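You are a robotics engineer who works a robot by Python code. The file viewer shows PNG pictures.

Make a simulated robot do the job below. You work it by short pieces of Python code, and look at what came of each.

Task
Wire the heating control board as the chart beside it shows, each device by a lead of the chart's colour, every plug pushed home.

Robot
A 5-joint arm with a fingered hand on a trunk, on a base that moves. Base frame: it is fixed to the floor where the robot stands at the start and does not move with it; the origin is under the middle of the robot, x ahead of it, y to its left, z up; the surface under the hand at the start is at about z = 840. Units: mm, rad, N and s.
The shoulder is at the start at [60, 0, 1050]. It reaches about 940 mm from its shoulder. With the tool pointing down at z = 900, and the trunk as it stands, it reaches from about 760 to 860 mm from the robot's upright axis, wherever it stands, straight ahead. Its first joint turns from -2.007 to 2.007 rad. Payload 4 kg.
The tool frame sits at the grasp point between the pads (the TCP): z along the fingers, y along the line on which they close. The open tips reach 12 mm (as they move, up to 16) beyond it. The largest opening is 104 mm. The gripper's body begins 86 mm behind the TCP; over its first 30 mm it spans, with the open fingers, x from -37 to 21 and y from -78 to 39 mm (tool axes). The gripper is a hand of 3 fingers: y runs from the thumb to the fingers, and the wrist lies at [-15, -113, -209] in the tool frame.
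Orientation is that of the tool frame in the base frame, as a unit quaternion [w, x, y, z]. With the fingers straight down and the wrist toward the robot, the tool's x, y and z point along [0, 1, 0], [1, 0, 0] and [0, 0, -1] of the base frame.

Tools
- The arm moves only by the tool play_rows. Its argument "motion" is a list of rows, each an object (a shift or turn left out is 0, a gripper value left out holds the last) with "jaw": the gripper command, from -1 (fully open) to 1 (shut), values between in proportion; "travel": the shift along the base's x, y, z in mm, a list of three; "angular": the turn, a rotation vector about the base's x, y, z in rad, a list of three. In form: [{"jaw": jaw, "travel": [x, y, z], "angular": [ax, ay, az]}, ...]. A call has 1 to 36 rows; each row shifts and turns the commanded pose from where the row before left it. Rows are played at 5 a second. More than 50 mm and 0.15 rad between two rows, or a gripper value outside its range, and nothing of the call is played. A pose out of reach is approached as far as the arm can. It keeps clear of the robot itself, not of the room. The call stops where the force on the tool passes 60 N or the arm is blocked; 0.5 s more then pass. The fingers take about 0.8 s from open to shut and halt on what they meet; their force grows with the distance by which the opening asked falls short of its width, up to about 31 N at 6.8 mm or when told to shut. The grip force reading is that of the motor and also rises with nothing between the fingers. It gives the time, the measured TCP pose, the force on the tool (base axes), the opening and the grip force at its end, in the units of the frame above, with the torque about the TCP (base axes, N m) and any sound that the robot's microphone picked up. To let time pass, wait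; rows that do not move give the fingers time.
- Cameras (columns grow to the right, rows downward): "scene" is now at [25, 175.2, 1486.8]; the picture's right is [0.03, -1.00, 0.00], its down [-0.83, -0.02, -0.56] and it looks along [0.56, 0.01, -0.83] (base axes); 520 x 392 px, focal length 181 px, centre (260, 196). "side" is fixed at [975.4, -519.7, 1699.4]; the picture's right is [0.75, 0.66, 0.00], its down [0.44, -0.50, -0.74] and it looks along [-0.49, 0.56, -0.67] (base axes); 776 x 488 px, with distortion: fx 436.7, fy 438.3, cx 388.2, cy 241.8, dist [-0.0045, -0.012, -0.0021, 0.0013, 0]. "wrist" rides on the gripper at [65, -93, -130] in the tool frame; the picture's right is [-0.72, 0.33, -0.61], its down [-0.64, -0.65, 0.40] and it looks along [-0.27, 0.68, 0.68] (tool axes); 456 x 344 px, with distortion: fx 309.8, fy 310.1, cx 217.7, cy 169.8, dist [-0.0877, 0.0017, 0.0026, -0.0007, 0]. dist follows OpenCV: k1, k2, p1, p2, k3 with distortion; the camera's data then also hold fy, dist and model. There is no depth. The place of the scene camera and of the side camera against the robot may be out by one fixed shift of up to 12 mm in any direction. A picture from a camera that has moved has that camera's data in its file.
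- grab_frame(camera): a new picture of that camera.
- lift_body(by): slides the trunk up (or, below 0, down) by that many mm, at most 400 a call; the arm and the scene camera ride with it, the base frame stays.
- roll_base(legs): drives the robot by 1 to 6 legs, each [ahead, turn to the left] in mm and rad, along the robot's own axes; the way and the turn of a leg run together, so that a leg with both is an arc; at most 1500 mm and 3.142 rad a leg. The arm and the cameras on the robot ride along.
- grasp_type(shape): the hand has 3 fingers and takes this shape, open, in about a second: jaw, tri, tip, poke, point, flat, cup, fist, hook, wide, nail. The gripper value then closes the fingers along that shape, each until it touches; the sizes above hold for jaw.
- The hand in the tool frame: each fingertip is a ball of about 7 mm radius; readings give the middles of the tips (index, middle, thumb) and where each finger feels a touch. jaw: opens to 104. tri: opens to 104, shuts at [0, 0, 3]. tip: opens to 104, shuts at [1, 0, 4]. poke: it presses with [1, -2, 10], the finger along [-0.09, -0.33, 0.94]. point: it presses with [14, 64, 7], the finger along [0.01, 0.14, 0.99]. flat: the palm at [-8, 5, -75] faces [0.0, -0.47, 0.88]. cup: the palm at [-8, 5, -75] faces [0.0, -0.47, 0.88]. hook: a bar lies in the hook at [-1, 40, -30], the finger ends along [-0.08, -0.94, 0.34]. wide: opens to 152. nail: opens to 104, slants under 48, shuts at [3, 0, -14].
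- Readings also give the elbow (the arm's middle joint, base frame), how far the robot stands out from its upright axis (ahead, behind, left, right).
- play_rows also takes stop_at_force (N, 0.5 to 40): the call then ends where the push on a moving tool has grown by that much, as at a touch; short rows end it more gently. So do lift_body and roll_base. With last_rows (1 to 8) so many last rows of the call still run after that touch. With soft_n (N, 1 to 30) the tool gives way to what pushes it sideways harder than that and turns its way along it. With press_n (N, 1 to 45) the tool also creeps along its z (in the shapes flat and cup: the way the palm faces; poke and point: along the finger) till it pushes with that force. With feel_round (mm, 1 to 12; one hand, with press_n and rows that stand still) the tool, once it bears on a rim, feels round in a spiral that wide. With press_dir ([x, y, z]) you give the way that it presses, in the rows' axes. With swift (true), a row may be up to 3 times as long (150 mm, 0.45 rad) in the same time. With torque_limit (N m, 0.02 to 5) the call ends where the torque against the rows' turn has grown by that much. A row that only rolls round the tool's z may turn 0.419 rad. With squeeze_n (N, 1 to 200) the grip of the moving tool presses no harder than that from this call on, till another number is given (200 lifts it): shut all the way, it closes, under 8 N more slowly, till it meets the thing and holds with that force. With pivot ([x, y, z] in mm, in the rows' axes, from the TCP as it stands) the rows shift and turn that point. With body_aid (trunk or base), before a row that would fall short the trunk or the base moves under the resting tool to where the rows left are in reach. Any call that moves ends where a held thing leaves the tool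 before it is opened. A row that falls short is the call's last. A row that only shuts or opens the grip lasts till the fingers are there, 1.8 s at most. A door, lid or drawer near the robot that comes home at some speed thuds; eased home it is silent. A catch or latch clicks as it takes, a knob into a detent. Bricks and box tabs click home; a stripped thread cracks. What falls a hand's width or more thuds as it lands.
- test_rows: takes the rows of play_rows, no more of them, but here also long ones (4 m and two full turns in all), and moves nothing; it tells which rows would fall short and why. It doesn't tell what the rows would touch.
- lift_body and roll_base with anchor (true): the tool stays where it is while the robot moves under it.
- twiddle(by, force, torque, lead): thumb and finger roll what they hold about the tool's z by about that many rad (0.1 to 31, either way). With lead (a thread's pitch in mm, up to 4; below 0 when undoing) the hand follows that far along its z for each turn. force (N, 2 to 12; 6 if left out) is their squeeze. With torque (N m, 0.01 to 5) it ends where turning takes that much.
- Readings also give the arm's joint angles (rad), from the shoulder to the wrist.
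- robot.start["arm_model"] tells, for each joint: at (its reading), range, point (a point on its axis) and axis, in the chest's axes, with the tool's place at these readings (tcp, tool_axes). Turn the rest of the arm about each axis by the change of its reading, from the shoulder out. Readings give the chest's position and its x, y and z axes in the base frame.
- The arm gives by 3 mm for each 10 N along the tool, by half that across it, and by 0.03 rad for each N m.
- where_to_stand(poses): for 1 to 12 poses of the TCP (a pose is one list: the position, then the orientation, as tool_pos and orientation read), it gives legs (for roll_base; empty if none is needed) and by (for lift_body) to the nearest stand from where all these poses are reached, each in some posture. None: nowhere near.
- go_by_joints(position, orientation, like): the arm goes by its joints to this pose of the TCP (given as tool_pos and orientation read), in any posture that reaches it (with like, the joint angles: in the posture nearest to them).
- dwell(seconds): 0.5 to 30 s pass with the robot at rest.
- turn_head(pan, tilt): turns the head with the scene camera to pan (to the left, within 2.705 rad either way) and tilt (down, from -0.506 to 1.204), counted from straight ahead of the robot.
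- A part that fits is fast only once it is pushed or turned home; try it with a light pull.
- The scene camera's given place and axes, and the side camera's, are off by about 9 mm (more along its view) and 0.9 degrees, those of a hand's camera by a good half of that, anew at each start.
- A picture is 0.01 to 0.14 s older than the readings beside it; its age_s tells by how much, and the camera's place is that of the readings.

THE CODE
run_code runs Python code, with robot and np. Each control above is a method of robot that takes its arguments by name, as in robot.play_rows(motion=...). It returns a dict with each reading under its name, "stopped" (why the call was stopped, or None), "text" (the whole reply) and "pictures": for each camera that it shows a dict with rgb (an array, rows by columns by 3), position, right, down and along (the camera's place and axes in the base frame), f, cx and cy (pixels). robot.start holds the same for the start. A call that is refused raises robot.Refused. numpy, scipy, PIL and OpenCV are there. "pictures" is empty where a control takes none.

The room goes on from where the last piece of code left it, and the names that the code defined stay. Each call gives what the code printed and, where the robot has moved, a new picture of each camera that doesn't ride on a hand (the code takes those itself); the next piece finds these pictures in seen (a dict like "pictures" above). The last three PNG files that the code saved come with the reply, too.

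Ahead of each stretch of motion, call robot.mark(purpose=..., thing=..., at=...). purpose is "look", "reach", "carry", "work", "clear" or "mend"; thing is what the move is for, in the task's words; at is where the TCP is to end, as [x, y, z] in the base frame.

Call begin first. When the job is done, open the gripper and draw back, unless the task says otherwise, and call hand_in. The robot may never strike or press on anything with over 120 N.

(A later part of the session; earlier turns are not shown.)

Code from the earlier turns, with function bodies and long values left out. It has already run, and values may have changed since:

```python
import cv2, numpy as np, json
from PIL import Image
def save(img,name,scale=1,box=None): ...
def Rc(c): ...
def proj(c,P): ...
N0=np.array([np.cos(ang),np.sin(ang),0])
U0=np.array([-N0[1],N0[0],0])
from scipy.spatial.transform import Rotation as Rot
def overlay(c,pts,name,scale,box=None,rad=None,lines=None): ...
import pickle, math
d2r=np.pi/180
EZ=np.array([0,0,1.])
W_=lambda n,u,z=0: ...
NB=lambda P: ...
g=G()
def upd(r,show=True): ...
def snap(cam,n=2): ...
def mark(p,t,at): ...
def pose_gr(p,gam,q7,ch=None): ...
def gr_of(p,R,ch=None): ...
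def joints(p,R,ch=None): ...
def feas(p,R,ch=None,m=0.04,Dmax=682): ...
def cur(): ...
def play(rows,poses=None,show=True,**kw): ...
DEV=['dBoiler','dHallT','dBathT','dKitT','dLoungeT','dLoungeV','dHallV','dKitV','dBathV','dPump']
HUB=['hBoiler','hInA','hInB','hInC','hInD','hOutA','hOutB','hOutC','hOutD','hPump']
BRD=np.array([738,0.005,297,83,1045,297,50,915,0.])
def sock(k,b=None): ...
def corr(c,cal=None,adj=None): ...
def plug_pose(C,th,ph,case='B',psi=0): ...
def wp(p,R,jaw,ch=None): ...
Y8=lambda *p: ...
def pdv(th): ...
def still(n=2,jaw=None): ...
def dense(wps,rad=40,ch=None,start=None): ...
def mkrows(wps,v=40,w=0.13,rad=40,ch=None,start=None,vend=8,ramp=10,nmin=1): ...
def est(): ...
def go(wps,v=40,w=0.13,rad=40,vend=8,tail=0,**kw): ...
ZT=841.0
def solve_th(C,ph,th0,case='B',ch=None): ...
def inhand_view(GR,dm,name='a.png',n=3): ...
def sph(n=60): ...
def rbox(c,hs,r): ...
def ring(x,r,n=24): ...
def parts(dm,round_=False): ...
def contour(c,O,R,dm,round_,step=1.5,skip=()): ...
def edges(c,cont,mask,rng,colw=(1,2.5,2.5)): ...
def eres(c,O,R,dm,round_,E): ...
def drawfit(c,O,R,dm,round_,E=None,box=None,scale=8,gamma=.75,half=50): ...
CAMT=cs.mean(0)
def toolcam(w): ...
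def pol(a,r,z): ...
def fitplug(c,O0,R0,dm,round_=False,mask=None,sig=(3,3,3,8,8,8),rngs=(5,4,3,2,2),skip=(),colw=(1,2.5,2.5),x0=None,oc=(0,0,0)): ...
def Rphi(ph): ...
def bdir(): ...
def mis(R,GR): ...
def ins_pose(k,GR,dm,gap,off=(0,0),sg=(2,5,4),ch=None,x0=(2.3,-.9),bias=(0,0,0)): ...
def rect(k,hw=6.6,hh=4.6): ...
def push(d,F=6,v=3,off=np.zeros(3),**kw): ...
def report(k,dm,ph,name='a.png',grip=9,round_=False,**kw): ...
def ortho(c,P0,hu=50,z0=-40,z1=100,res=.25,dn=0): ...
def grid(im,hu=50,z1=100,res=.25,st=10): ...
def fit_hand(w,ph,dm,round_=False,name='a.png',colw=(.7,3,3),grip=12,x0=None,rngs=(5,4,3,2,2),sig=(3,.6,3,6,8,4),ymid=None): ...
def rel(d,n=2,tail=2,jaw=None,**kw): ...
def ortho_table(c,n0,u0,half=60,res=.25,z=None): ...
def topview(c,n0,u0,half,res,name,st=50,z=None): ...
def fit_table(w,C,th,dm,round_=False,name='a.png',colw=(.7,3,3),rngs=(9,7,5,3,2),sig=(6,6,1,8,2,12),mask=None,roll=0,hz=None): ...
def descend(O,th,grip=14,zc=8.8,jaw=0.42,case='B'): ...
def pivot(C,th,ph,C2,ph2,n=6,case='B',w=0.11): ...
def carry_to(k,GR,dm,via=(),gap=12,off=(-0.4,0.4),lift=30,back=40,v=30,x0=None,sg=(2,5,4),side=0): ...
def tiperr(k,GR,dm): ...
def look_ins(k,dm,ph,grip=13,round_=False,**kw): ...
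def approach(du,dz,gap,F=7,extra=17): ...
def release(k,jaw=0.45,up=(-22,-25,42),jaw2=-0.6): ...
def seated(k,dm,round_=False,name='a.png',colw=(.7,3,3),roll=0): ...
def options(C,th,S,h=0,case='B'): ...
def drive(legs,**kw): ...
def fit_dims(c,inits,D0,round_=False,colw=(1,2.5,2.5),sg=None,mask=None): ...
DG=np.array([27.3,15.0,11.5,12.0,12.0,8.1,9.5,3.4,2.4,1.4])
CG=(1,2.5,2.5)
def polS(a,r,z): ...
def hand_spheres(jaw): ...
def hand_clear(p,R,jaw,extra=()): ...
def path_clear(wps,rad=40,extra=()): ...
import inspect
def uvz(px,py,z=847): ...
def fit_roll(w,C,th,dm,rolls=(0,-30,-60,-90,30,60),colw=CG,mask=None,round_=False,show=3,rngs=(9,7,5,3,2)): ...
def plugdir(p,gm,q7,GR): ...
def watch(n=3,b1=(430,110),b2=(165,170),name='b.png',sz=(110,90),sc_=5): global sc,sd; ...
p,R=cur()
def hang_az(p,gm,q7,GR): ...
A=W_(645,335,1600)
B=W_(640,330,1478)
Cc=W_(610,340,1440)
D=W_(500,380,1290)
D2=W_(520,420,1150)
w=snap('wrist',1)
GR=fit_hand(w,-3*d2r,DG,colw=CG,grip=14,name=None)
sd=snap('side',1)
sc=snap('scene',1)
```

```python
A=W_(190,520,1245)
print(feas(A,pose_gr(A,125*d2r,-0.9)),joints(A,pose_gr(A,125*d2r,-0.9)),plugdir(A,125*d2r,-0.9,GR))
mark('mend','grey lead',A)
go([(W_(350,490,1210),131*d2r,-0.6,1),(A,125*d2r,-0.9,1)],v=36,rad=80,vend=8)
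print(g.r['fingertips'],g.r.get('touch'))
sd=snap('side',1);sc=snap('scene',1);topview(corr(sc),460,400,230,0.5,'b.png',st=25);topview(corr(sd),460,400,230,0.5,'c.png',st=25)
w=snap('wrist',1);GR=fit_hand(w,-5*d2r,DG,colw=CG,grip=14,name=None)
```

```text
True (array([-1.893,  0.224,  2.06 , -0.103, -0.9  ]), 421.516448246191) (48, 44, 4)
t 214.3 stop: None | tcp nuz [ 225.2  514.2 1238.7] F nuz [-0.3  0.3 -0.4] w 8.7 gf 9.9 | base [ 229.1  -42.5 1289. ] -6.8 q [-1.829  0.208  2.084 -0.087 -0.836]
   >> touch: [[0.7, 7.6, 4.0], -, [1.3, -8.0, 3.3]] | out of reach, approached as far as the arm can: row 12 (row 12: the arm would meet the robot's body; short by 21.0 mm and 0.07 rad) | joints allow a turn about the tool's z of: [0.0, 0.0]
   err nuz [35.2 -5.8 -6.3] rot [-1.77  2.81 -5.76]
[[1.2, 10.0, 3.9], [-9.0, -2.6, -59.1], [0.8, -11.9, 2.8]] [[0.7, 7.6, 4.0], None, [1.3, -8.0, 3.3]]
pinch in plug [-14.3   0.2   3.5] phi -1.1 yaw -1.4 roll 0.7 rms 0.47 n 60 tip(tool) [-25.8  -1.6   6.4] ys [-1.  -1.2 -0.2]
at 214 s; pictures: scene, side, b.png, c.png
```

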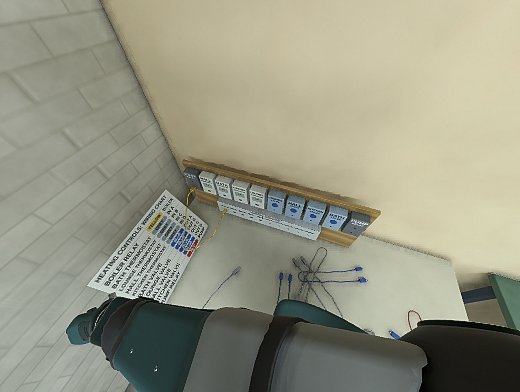

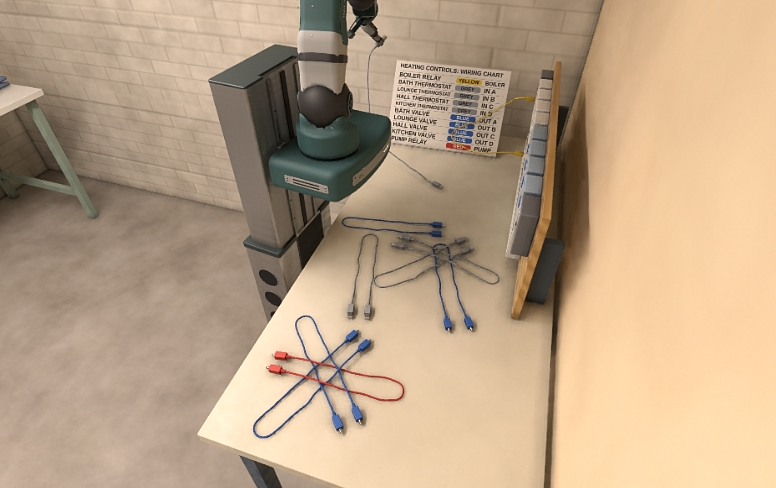

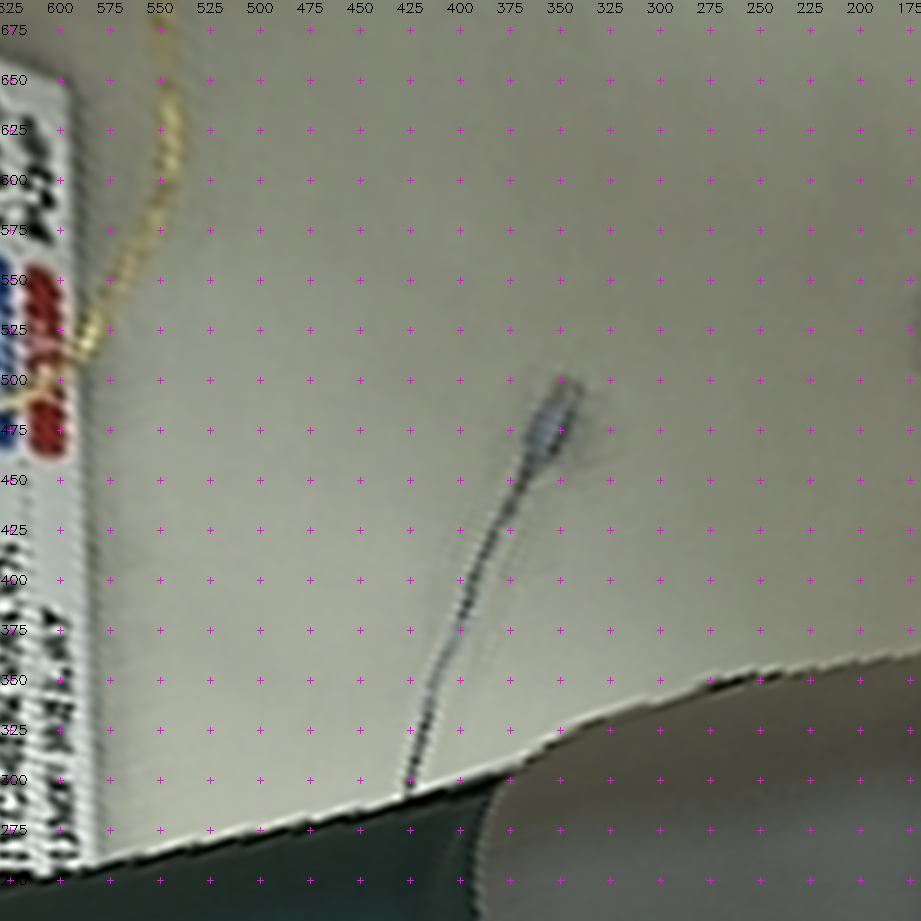

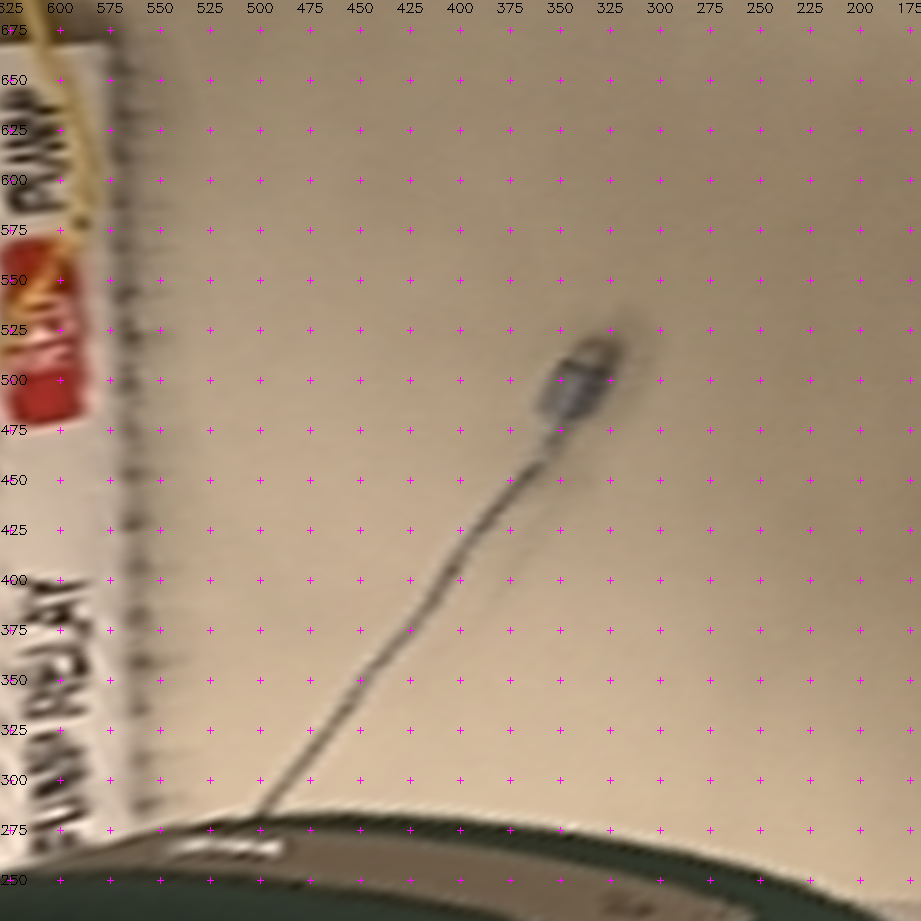

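```python
ph=-2*d2r;C=W_(600,455,ZT+9.3);th=solve_th(C,ph,-30*d2r);p,R=plug_pose(C,th,ph);e=wp(p,R,1);print(th/d2r,e[1:])
mark('carry','grey lead',p)
g.cmd=None
go([(W_(450,470,1130),138*d2r,-0.3,1),(p+W_(-5,0,60),)+e[1:],e],v=40,rad=[80,30],vend=3)
play([{'jaw':1}],squeeze_n=3)
print(g.r['fingertips'],g.r.get('touch'))
w=snap('wrist',1);GR=fit_hand(w,ph,DG,colw=CG,grip=14)
```

```text
-36.03741523273359 (2.4950035064998097, 0.057960040292298676, 1)
t 218.5 stop: None | tcp nuz [600.7 454.1 853.4] F nuz [-0.3 -0.3 -0.1] w 8.7 gf 9.8 | base [ 229.2  -42.6 1289. ] -6.8 q [-1.105  1.173  1.63  -0.302  0.056]
   >> touch: [[1.0, 6.8, 3.9], -, [0.9, -8.2, 3.2]] | joints allow a turn about the tool's z of: [0.0, 0.0]
   err nuz [-0.4 -1.3 -0.2] rot [-0.36  0.03 -0.11]
t 219.2 stop: None | tcp nuz [600.7 453.9 853.5] F nuz [ 0.7 -0.8 -0.3] w 8.3 gf 4.2 | base [ 229.2  -42.6 1289. ] -6.8 q [-1.105  1.171  1.632 -0.302  0.056]
   >> mean force: [-0.31, 0.32, 0.62] | touch: [[0.1, 7.0, 3.7], -, [0.0, -7.4, 3.1]] | joints allow a turn about the tool's z of: [0.0, 0.0]
[[1.2, 10.0, 3.9], [-9.0, -2.6, -59.1], [-0.6, -12.2, 2.8]] [[0.1, 7.0, 3.7], None, [0.0, -7.4, 3.1]]
pinch in plug [-15.4   0.3   4.1] phi -5.1 yaw 2.4 roll 1.0 rms 0.30 n 65 tip(tool) [-27.1   0.1   5.1] ys [-1.1 -1.2 -0.2]
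at 219 s; pictures: scene, side, a.png
```

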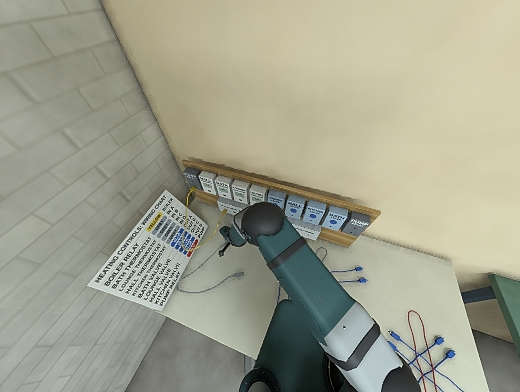

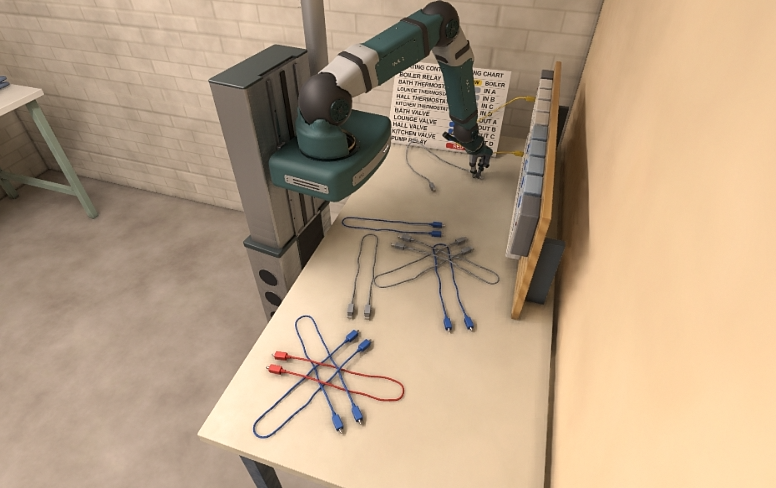

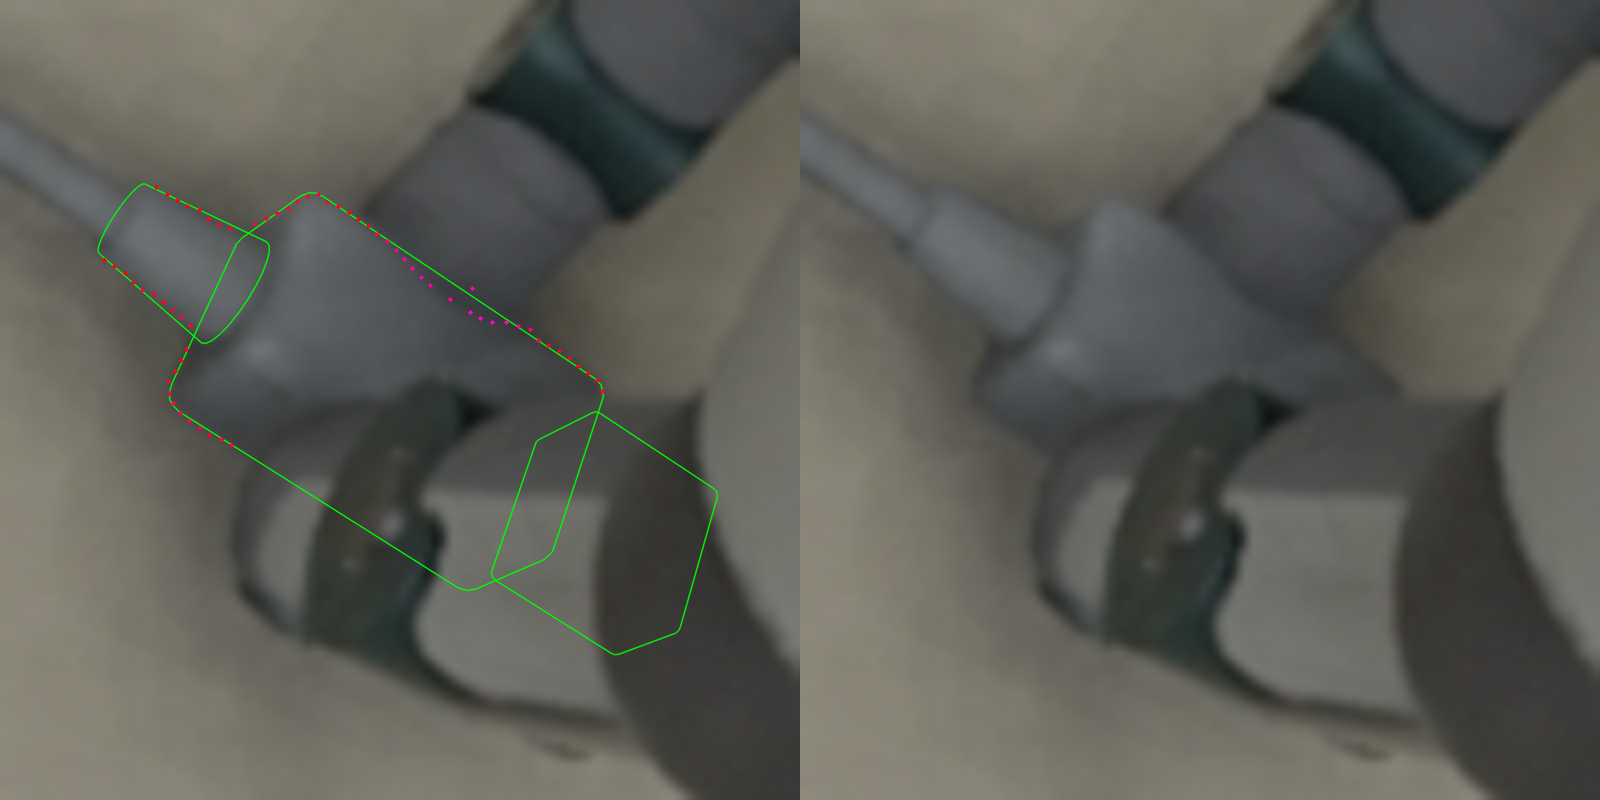

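```python
print(DEV,HUB)
HM=np.zeros((344,456),np.uint8)
cv2.fillPoly(HM,[np.array([(178,262),(186,236),(205,205),(222,180),(255,135),(300,100),(325,88),(456,110),(456,344),(290,344),(270,305),(215,295)],np.int32)],1)
def find_socks(w,k,round_=None,nb=2,show=False,mask=HM):
    c=corr(w);L=DEV if k in DEV else HUB;out={};ims=[]
    for j in L[max(0,L.index(k)-nb):L.index(k)+nb+1]:
        rd=L.index(j)>=5;uvs=proj(c,np.array(rect(j,9,7) if not rd else rect(j,6,6)))
        if (sock(j)-c['position'])@c['along']<50 or uvs.min()<3 or uvs[:,0].max()>452 or uvs[:,1].max()>340: continue
        if mask is not None and any(mask[int(v),int(u)] for u,v in uvs): continue
        im=ortho(c,sock(j),hu=14,z0=-11,z1=11,res=.2).astype(float).mean(2);bg=np.percentile(im,70);lo=np.percentile(im,2)
        m=im<(bg+lo)/2;n_,lab,st,ce=cv2.connectedComponentsWithStats(m.astype(np.uint8))
        if n_<2: continue
        i=1+np.argmin([np.hypot(ce[i][0]-70,ce[i][1]-55)-1e-2*st[i,4] for i in range(1,n_)]);ar=st[i,4]*.04
        du=14-ce[i][0]*.2;dz=11-ce[i][1]*.2;ok=(22<ar<45) if rd else (95<ar<150)
        if show: print('   ',j,'du %.1f dz %.1f area %.0f size %.1f x %.1f'%(du,dz,ar,st[i,2]*.2,st[i,3]*.2),ok)
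        if ok: out[j]=(du,dz)
    return out
for pic in g.pics:
    if pic['cam']=='wrist':
        p_=np.array(pic['r']['tool_pos']);nb_=NB(p_)
        if nb_[0]>670 and 900<nb_[2]<1100:
            k=min(DEV+HUB,key=lambda j:np.linalg.norm(sock(j)-p_));print(pic['id'],nb_.round(),k);find_socks(pic,k,show=True)
```

```text
['dBoiler', 'dHallT', 'dBathT', 'dKitT', 'dLoungeT', 'dLoungeV', 'dHallV', 'dKitV', 'dBathV', 'dPump'] ['hBoiler', 'hInA', 'hInB', 'hInC', 'hInD', 'hOutA', 'hOutB', 'hOutC', 'hOutD', 'hPump']
30 [ 710.  678. 1047.] dBoiler
32 [ 719.  680. 1046.] dBoiler
34 [ 719.  678. 1049.] dBoiler
35 [ 730.  679. 1050.] dBoiler
37 [ 734.  678. 1051.] dBoiler
39 [ 732.  679. 1049.] dBoiler
40 [ 732.  678. 1050.] dBoiler
41 [ 731.  677. 1050.] dBoiler
42 [ 706.  655. 1092.] dBoiler
47 [703. 521. 919.] hBoiler
48 [720. 523. 919.] hBoiler
49 [726. 523. 921.] hBoiler
50 [725. 524. 920.] hBoiler
51 [701. 498. 962.] hBoiler
    hBoiler du 0.5 dz 4.4 area 177 size 23.0 x 15.0 False
    hInA du -0.0 dz 2.0 area 122 size 13.2 x 9.4 True
53 [ 724.  676. 1048.] dBoiler
54 [ 728.  676. 1049.] dBoiler
55 [ 702.  649. 1091.] dBoiler
60 [ 673.  578. 1049.] dHallT
64 [ 673.  578. 1049.] dHallT
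67 [ 673.  578. 1049.] dHallT
68 [685. 203. 914.] hOutB
    hInD du -3.3 dz 1.7 area 115 size 13.0 x 9.2 True
at 219 s; pictures: none, as the robot has not moved
```

```python
ims=[]
for i in (30,47,60,51):
    c=corr(g.pics[i]);im=overlay(c,None,None,1.7,lines=[rect(j) for j in DEV+HUB if (sock(j)-c['position'])@c['along']/np.linalg.norm(sock(j)-c['position'])>.65])
    cs,_=cv2.findContours(cv2.resize(HM,None,fx=1.7,fy=1.7,interpolation=cv2.INTER_NEAREST),cv2.RETR_EXTERNAL,cv2.CHAIN_APPROX_SIMPLE);cv2.drawContours(im,cs,-1,(255,0,0),1);ims.append(im)
Image.fromarray(np.vstack([np.hstack(ims[:2]),np.hstack(ims[2:])])).save('a.png')
```

```text
at 219 s; pictures: a.png
```

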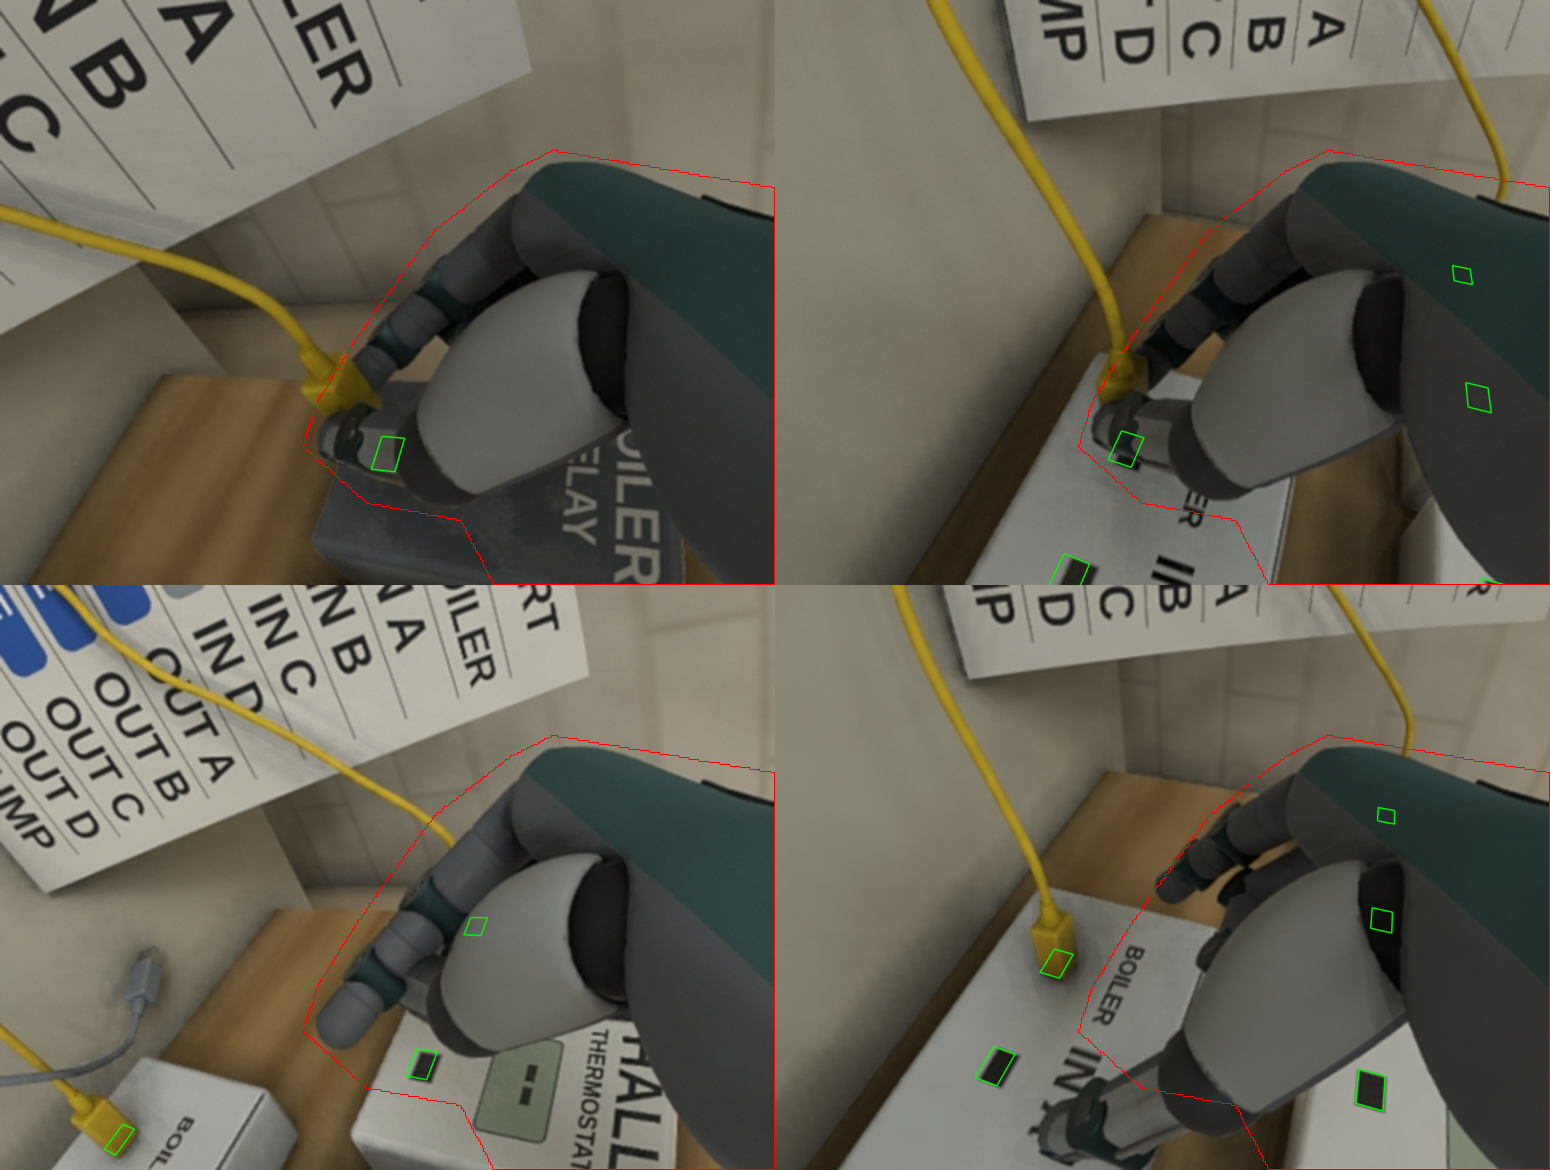

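```python
def RQ(r): q=r['orientation'];return Rot.from_quat([q[1],q[2],q[3],q[0]]).as_matrix()
D_=[]
for pic in g.pics[28:]:
    if pic['cam']=='wrist':
        r=pic['r'];p=np.array(r['tool_pos']);R=RQ(r);Rc_=Rc(pic).T@CAMT[3:].reshape(3,3)
        pt=pic['position']-Rc_@CAMT[:3]
        D_.append(np.r_[NB(pic['position']-p-R@CAMT[:3]),NB(pt-p),NB(Rot.from_matrix(Rc_@R.T).as_rotvec())/d2r])
D_=np.array(D_);print(D_.mean(0),D_.std(0),len(D_));print(D_[-12:].round(2))
for i in (60,64,67): print(find_socks(g.pics[i],'dHallT',nb=0,show=True,mask=None))
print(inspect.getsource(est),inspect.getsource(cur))
```

```text
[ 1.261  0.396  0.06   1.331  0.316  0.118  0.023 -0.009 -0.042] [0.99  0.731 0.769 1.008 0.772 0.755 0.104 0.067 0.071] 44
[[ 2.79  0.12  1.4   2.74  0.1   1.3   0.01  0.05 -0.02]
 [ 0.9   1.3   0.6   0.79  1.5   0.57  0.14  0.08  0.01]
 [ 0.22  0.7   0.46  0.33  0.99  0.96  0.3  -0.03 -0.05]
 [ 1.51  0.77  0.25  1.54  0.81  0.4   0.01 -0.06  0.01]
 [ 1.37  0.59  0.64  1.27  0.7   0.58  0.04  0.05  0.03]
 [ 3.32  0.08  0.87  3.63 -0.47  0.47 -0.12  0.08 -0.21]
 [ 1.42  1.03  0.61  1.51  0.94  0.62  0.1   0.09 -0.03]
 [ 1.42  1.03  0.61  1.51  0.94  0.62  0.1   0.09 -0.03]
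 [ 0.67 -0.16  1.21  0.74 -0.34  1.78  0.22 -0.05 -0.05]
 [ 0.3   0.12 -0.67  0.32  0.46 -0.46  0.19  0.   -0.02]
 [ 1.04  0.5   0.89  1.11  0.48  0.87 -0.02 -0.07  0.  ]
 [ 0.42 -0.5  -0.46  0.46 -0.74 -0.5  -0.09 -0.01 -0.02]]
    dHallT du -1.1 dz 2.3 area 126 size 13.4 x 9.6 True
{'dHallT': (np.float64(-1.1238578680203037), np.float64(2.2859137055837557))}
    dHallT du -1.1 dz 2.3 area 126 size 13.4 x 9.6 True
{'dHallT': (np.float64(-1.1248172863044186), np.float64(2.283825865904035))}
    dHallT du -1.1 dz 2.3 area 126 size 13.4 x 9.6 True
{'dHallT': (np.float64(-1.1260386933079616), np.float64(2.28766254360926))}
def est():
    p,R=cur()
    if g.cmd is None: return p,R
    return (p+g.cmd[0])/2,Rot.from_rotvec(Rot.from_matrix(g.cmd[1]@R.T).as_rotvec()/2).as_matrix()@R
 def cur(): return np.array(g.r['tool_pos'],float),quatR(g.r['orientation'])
at 219 s; pictures: none, as the robot has not moved
```

```python
HM=np.zeros((344,456),np.uint8)
cv2.fillPoly(HM,[np.array([(176,215),(184,262),(196,276),(236,284),(246,292),(275,297),(300,290),(345,266),(360,290),(392,344),(456,344),(456,100),(325,88),(300,100),(255,135),(215,195),(190,195)],np.int32)],1)
def face_ortho(w,k,res=.25,mask=None):
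    c=corr(w);dev=k in DEV;hu,z0,z1=(33,-18,70) if dev else (70,-28,56)
    im=ortho(c,sock(k),hu,z0,z1,res).astype(np.float32).mean(2)
    c2=dict(c);m_=1-cv2.dilate(HM if mask is None else mask,np.ones((7,7),np.uint8));m_[:3]=0;m_[-3:]=0;m_[:,:3]=0;m_[:,-3:]=0;c2['rgb']=(m_*255).astype(np.uint8)
    m=(ortho(c2,sock(k),hu,z0,z1,res)>250).astype(np.float32)
    if not dev:
        uu=NB(sock(k))[1]+np.arange(hu,-hu-.01,-res);m[:,(uu>566)|(uu<30)]=0
    L=np.log(im+8);bl=lambda a,s:cv2.GaussianBlur(a*m,(0,0),s)/(cv2.GaussianBlur(m,(0,0),s)+1e-4)
    return (bl(L,2)-bl(L,10))*m,m
def align(w1,w2,k,rng=4,res=.25,m1=None,m2=None):
    a,ma=face_ortho(w1,k,res,m1);b,mb=face_ortho(w2,k,res,m2);n=int(rng/res)
    pad=lambda x:cv2.copyMakeBorder(x,n,n,n,n,cv2.BORDER_CONSTANT,value=0);cc=lambda x,y:cv2.matchTemplate(pad(x),y,cv2.TM_CCORR)
    S=cc(b,a)/np.sqrt(np.maximum(cc(b*b,ma)*cc(mb,a*a),1e-9));i,j=np.unravel_index(S.argmax(),S.shape)
    return -(j-n)*res,-(i-n)*res,float(S.max()),float((ma*mb).sum()*res*res)
def tip_cam(w,k,GR,dm):
    Rt=Rc(w).T@CAMT[3:].reshape(3,3);pt=w['position']-Rt@CAMT[:3]
    d=pt+Rt@(GR[0]+GR[1][:,0]*dm[3])-sock(k);return np.array([d@bdir(),d@W_(math.sin(BRD[1]),math.cos(BRD[1])),d[2]])
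print(align(g.pics[47],g.pics[48],'hBoiler'),align(g.pics[47],g.pics[51],'hBoiler'),align(g.pics[30],g.pics[32],'dBoiler'))
def geo(GR): return math.atan2(GR[1][2,0],-GR[1][0,0])
def to_look(k,GR,dm,via=(),lift=40,v=36,du=9,gap=40,round_=False,back=25,x0=(2.3,-.9),sg=None):
    p,R=est();gm,q7,_=gr_of(p,R);sg=sg or ((60,2,2) if round_ else (2,5,4))
    pi_,Ri=ins_pose(k,GR,dm,gap,(du,2),x0=x0,sg=sg);e=wp(pi_,Ri,1)
    wps=([(p+EZ*lift,gm,q7,1)] if lift else [])+list(via)+([(pi_-bdir()*back,)+e[1:]] if back else [])+[e]
    mark('carry',g.thing,pi_+bdir()*(gap+10))
    go(wps,v=v,rad=([25] if lift else [])+[60]*len(via)+[20,20],vend=5)
def look1(k,GR,dm,colw,round_=False,name='a.png'):
    w=snap('wrist',1);GR=fit_hand(w,geo(GR)-2*d2r,dm,round_,grip=14,colw=colw,name=name)
    so=find_socks(w,k,nb=1,show=True);print('  tip-model',tip_cam(w,k,GR,dm).round(1))
    if k in so: o=np.array(so[k])
    elif so: o=np.mean(list(so.values()),0)
    else: o=None
    return w,GR,o
def look2(k,GR,dm,colw,w1,o,round_=False,gap=7,sg=None,name='a.png'):
    p,R=est();gm,q7,_=gr_of(p,R);sg=sg or ((60,2,2) if round_ else (2,5,4))
    pi_,Ri=ins_pose(k,GR,dm,gap,(o[0]-.4,o[1]),x0=(gm,q7),sg=sg);print('planned mis',mis(Ri,GR).round(1));e=wp(pi_,Ri,1)
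    go([(pi_-bdir()*6,)+e[1:],e],v=12,rad=5,vend=3)
    w=snap('wrist',1);GR=fit_hand(w,geo(GR),dm,round_,grip=14,colw=colw,name=name);al=align(w1,w,k);t=tip_cam(w,k,GR,dm)
    ok=al[2]>.6 and al[3]>150 and max(abs(al[0]),abs(al[1]))<3;s=o+(np.array(al[:2]) if ok else 0);d=s-t[1:]
    print('  align',np.round(al,2),ok,'tip-model',t.round(1),'socket',s.round(1),'need',d.round(1),'mis',mis(cur()[1],GR).round(1))
    return w,GR,d,-t[0]
def enter(k,GR,dm,d,gap,F=6,extra=16):
    p,R=est();gm,q7,_=gr_of(p,R);o=U0*d[0]+EZ*d[1]
    r=go([(p+o+bdir()*max(1,gap-4),gm,q7,1),(p+o+bdir()*(gap+extra),gm,q7,1)],v=3.5,vend=3,rad=1,stop_at_force=F)
    print('  tip-socket',tiperr(k,GR,dm).round(1),'tips',g.r['fingertips'][0],g.r['fingertips'][2]);return r
g.thing='grey lead'
```

```text
(np.float64(0.0), np.float64(-1.5), 0.9709890484809875, 2585.125) (np.float64(0.0), np.float64(-1.0), 0.9138789176940918, 2273.875) (np.float64(-0.25), np.float64(0.0), 0.9058855175971985, 1504.375)
at 219 s; pictures: none, as the robot has not moved
```

```python
k='dHallT'
mark('work','grey lead',C)
C2=C+W_(0,0,-1.2);ph2=34*d2r
th=pivot(C,th,ph,C2,ph2);C,ph=C2,ph2
play([{'jaw':1}],squeeze_n=12)
print(g.r['fingertips'],g.r.get('touch'))
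w=snap('wrist',1);GR=fit_hand(w,ph,DG,colw=CG,grip=14,name='b.png')
p,R=est();gm,q7,_=gr_of(p,R)
to_look(k,GR,DG,via=[(W_(608,480,1000),gm,q7,1)],lift=50,back=20)
w1,GR,o=look1(k,GR,DG,CG);save(w1['rgb'],'c.png',2)
if o is not None and np.abs(o).max()<4.5:
    w2,GR,d,gap=look2(k,GR,DG,CG,w1,o)
    if np.abs(d).max()<4 and np.abs(mis(cur()[1],GR)).max()<7:
        mark('work','grey lead',sock(k));enter(k,GR,DG,d,gap)
```

```text
t 221.8 stop: None | tcp nuz [598.  455.8 853.2] F nuz [0.2 0.2 1.9] w 7.1 gf 3.1 | base [ 229.2  -42.6 1289. ] -6.8 q [-1.168  1.206  1.726 -0.637 -0.84 ]
   >> touch: [[0.7, 7.1, 3.5], -, [0.0, -7.9, 4.9]] | joints allow a turn about the tool's z of: [0.0, 0.0]
   err nuz [-0.5 -0.   1.1] rot [-0.03  0.25 -0.09]
t 222.4 stop: None | tcp nuz [598.2 455.9 853.1] F nuz [0.2 0.9 2.2] w 7.6 gf 12.0 | base [ 229.2  -42.6 1289. ] -6.8 q [-1.168  1.208  1.726 -0.637 -0.838]
   >> mean force: [0.12, -0.07, 1.66] | touch: [[0.9, 7.0, 3.6], -, [-0.1, -8.0, 3.6]] | joints allow a turn about the tool's z of: [0.0, 0.0]
[[1.0, 10.2, 3.8], [-9.1, -3.2, -55.1], [0.9, -11.8, 2.9]] [[0.9, 7.0, 3.6], None, [-0.1, -8.0, 3.6]]
pinch in plug [-14.6   0.2   2.5] phi 35.1 yaw -0.8 roll 2.6 rms 0.25 n 49 tip(tool) [-19.8  -1.3  20.7] ys [-0.8 -1.2 -0.5]
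t 225.1 stop: None | tcp nuz [ 674.1  602.6 1052.4] F nuz [ 0.1 -0.5  0.3] w 8.0 gf 11.2 | base [ 229.4  -42.5 1289. ] -6.8 q [-1.175  1.04   1.166  0.162 -0.78 ]
   >> touch: [[1.0, 7.3, 4.4], -, [0.3, -8.6, 3.5]] | joints allow a turn about the tool's z of: [0.0, 0.0]
   err nuz [-0.2  2.6 -2.3] rot [-0.18 -0.03  0.17]
pinch in plug [-15.    0.2   2.3] phi 29.7 yaw -1.3 roll 2.2 rms 0.32 n 50 tip(tool) [-21.8  -1.6  18.7] ys [-0.8 -1.2 -0.6]
    dHallT du 0.5 dz 2.0 area 126 size 13.4 x 9.6 True
  tip-model [-38.6  12.7   3.8]
planned mis [ 0.1 -1.   0.7]
t 226.6 stop: None | tcp nuz [ 708.   591.6 1052.7] F nuz [-0.6 -0.4  0.1] w 8.0 gf 12.1 | base [ 229.1  -42.5 1289. ] -6.8 q [-1.129  1.073  1.101  0.201 -0.764]
   >> touch: [[0.9, 6.7, 4.6], -, [-0.2, -8.1, 3.3]] | joints allow a turn about the tool's z of: [0.0, 0.0]
   err nuz [ 1.4 -0.8  0.3] rot [ 0.05 -0.03  0.02]
pinch in plug [-14.9   0.1   2.4] phi 30.0 yaw -1.7 roll 0.1 rms 0.24 n 51 tip(tool) [-21.6  -1.8  18.9] ys [-0.8 -1.2 -0.7]
  align [  4.     0.     0.97 196.62] False tip-model [-4.4 -0.2  1.6] socket [0.5 2. ] need [0.7 0.5] mis [-1.9 -1.3  0.4]
t 228.6 stop: stopped in row 6: the force on the tool changed by as much as was asked; the commanded pose now lies on the row's line, as far along as the tool got | tcp nuz [ 721.4  593.4 1053. ] F nuz [-2.4  2.  -0.3] w 7.0 gf 12.5 | base [ 228.8  -42.2 1289. ] -6.9 q [-1.115  1.101  1.04   0.236 -0.764]
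   >> touch: [[1.7, 9.0, 4.0], -, [1.0, -7.6, 3.3]] | joints allow a turn about the tool's z of: [0.0, 0.0] | stopped in row 6: the force on the tool changed by as much as was asked; the commanded pose now lies on the row's line, as far along as the tool got
   err nuz [-6.3  0.9 -0. ] rot [-0.05  0.06  0.32]
  tip-socket [7.8 0.4 2.4] tips [1.0, 10.2, 3.8] [1.4, -12.3, 2.6]
at 229 s; pictures: scene, side, b.png, c.png, a.png
```

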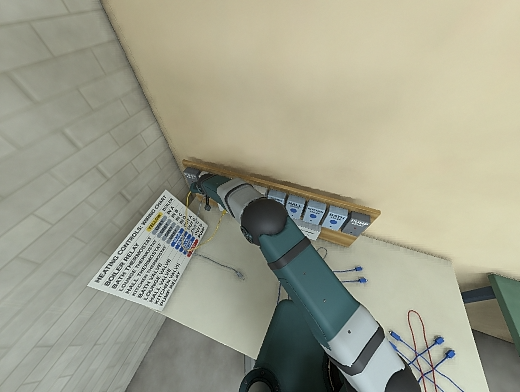

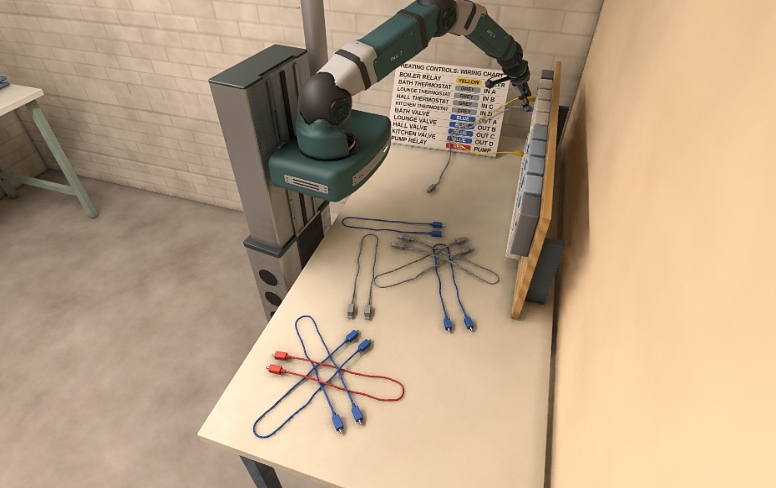

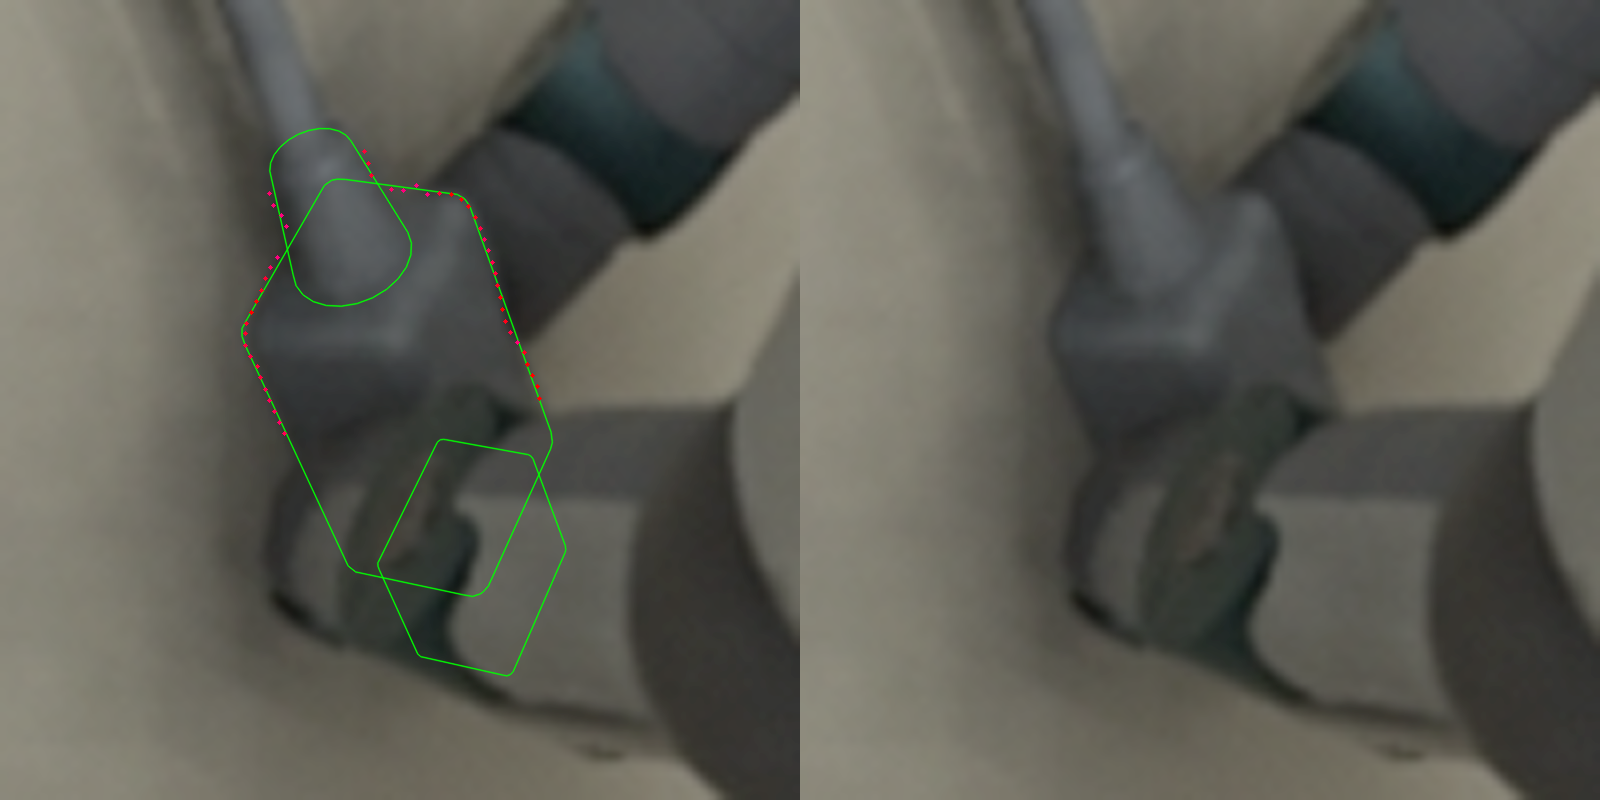

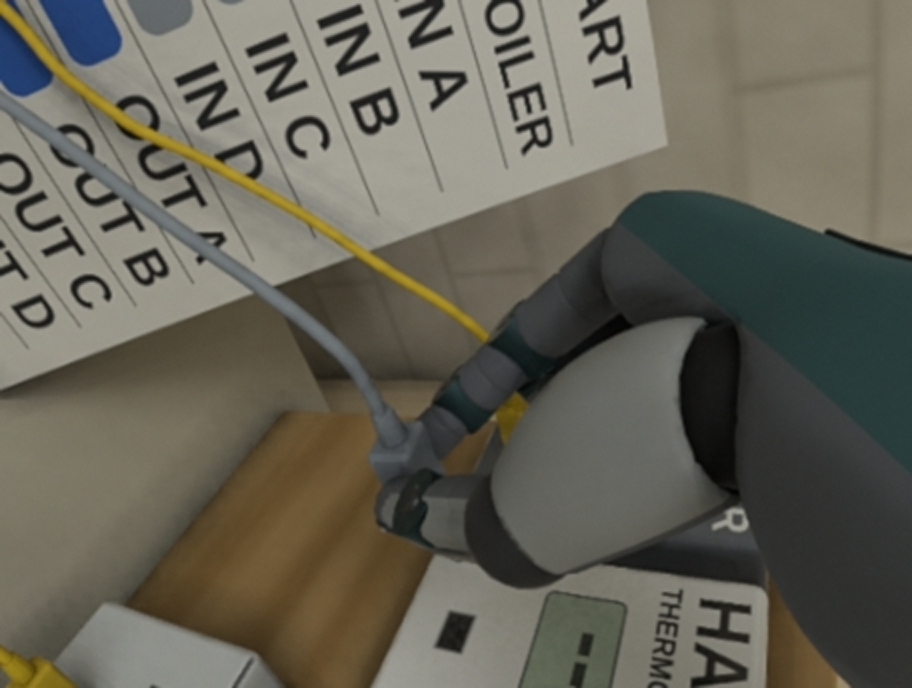

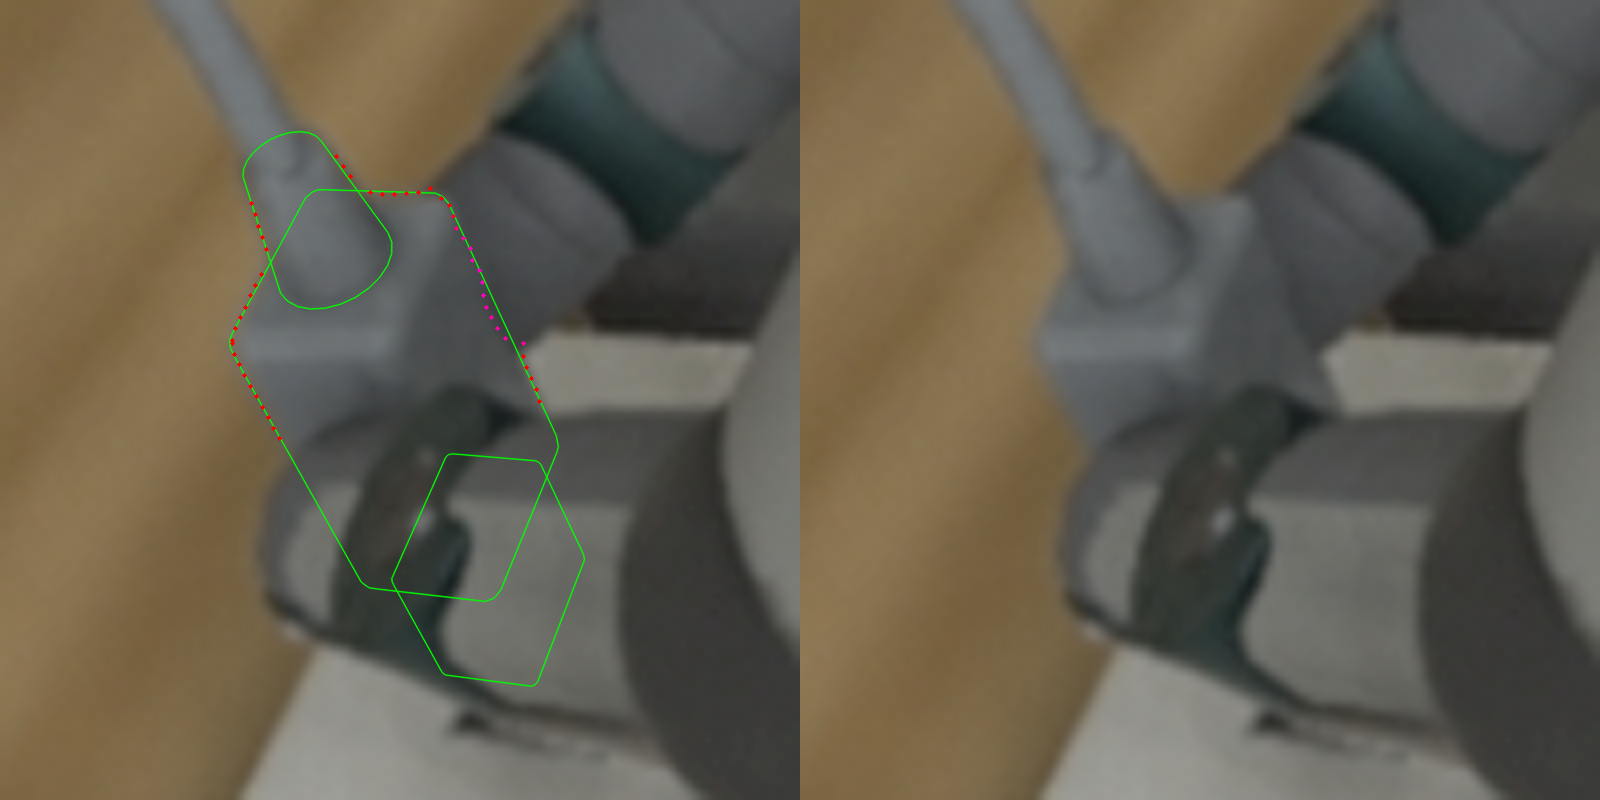

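```python
mark('work','grey lead',cur()[0]+bdir()*5)
play([{'jaw':1}],squeeze_n=200)
r=push(18,18,v=3)
print(r.get('heard'),tiperr(k,GR,DG).round(1),g.r['fingertips'])
GR2=report(k,DG,geo(GR),grip=12,colw=CG)
```

```text
t 229.2 stop: None | tcp nuz [ 721.6  592.7 1052.9] F nuz [-3.2  0.2 -1.2] w 6.1 gf 30.8 | base [ 228.1  -42.4 1287.7] -6.8 q [-1.114  1.1    1.045  0.234 -0.764]
   >> mean force: [-2.42, -0.39, -0.74] | touch: [[1.2, 8.1, 3.7], -, [0.8, -7.7, 3.0]] | joints allow a turn about the tool's z of: [0.0, 0.0]
t 231.2 stop: stopped in row 7: the force on the tool changed by as much as was asked; the commanded pose now lies on the row's line, as far along as the tool got | tcp nuz [ 723.9  593.1 1052.9] F nuz [-8.   2.   0.3] w 6.0 gf 30.6 | base [ 227.9  -41.1 1287.9] -6.8 q [-1.11   1.112  1.018  0.255 -0.757]
   >> touch: [[1.2, 8.2, 4.0], -, [3.7, -6.6, 3.1]] | joints allow a turn about the tool's z of: [0.0, 0.0] | stopped in row 7: the force on the tool changed by as much as was asked; the commanded pose now lies on the row's line, as far along as the tool got
   err nuz [-15.7   0.6   0. ] rot [-0.04  0.3   0.59]
None [10.2 -0.   2.2] [[1.0, 10.2, 3.8], [-8.9, -2.1, -59.1], [4.1, -10.5, 2.6]]
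pinch in plug [-11.1   0.2   4.1] phi 33.8 yaw -5.1 roll 2.3 rms 0.24 n 59 tip(tool) [-16.3  -2.3  19.6] ys [-0.2 -1.2  0.8]
tip-socket nuz [ 5.8 -0.7 -0.9] mis [ 0.1 -5.2 -4.7] tips [1.0, 10.2, 3.8] [4.1, -10.5, 2.6]
at 231 s; pictures: scene, side, a.png
```

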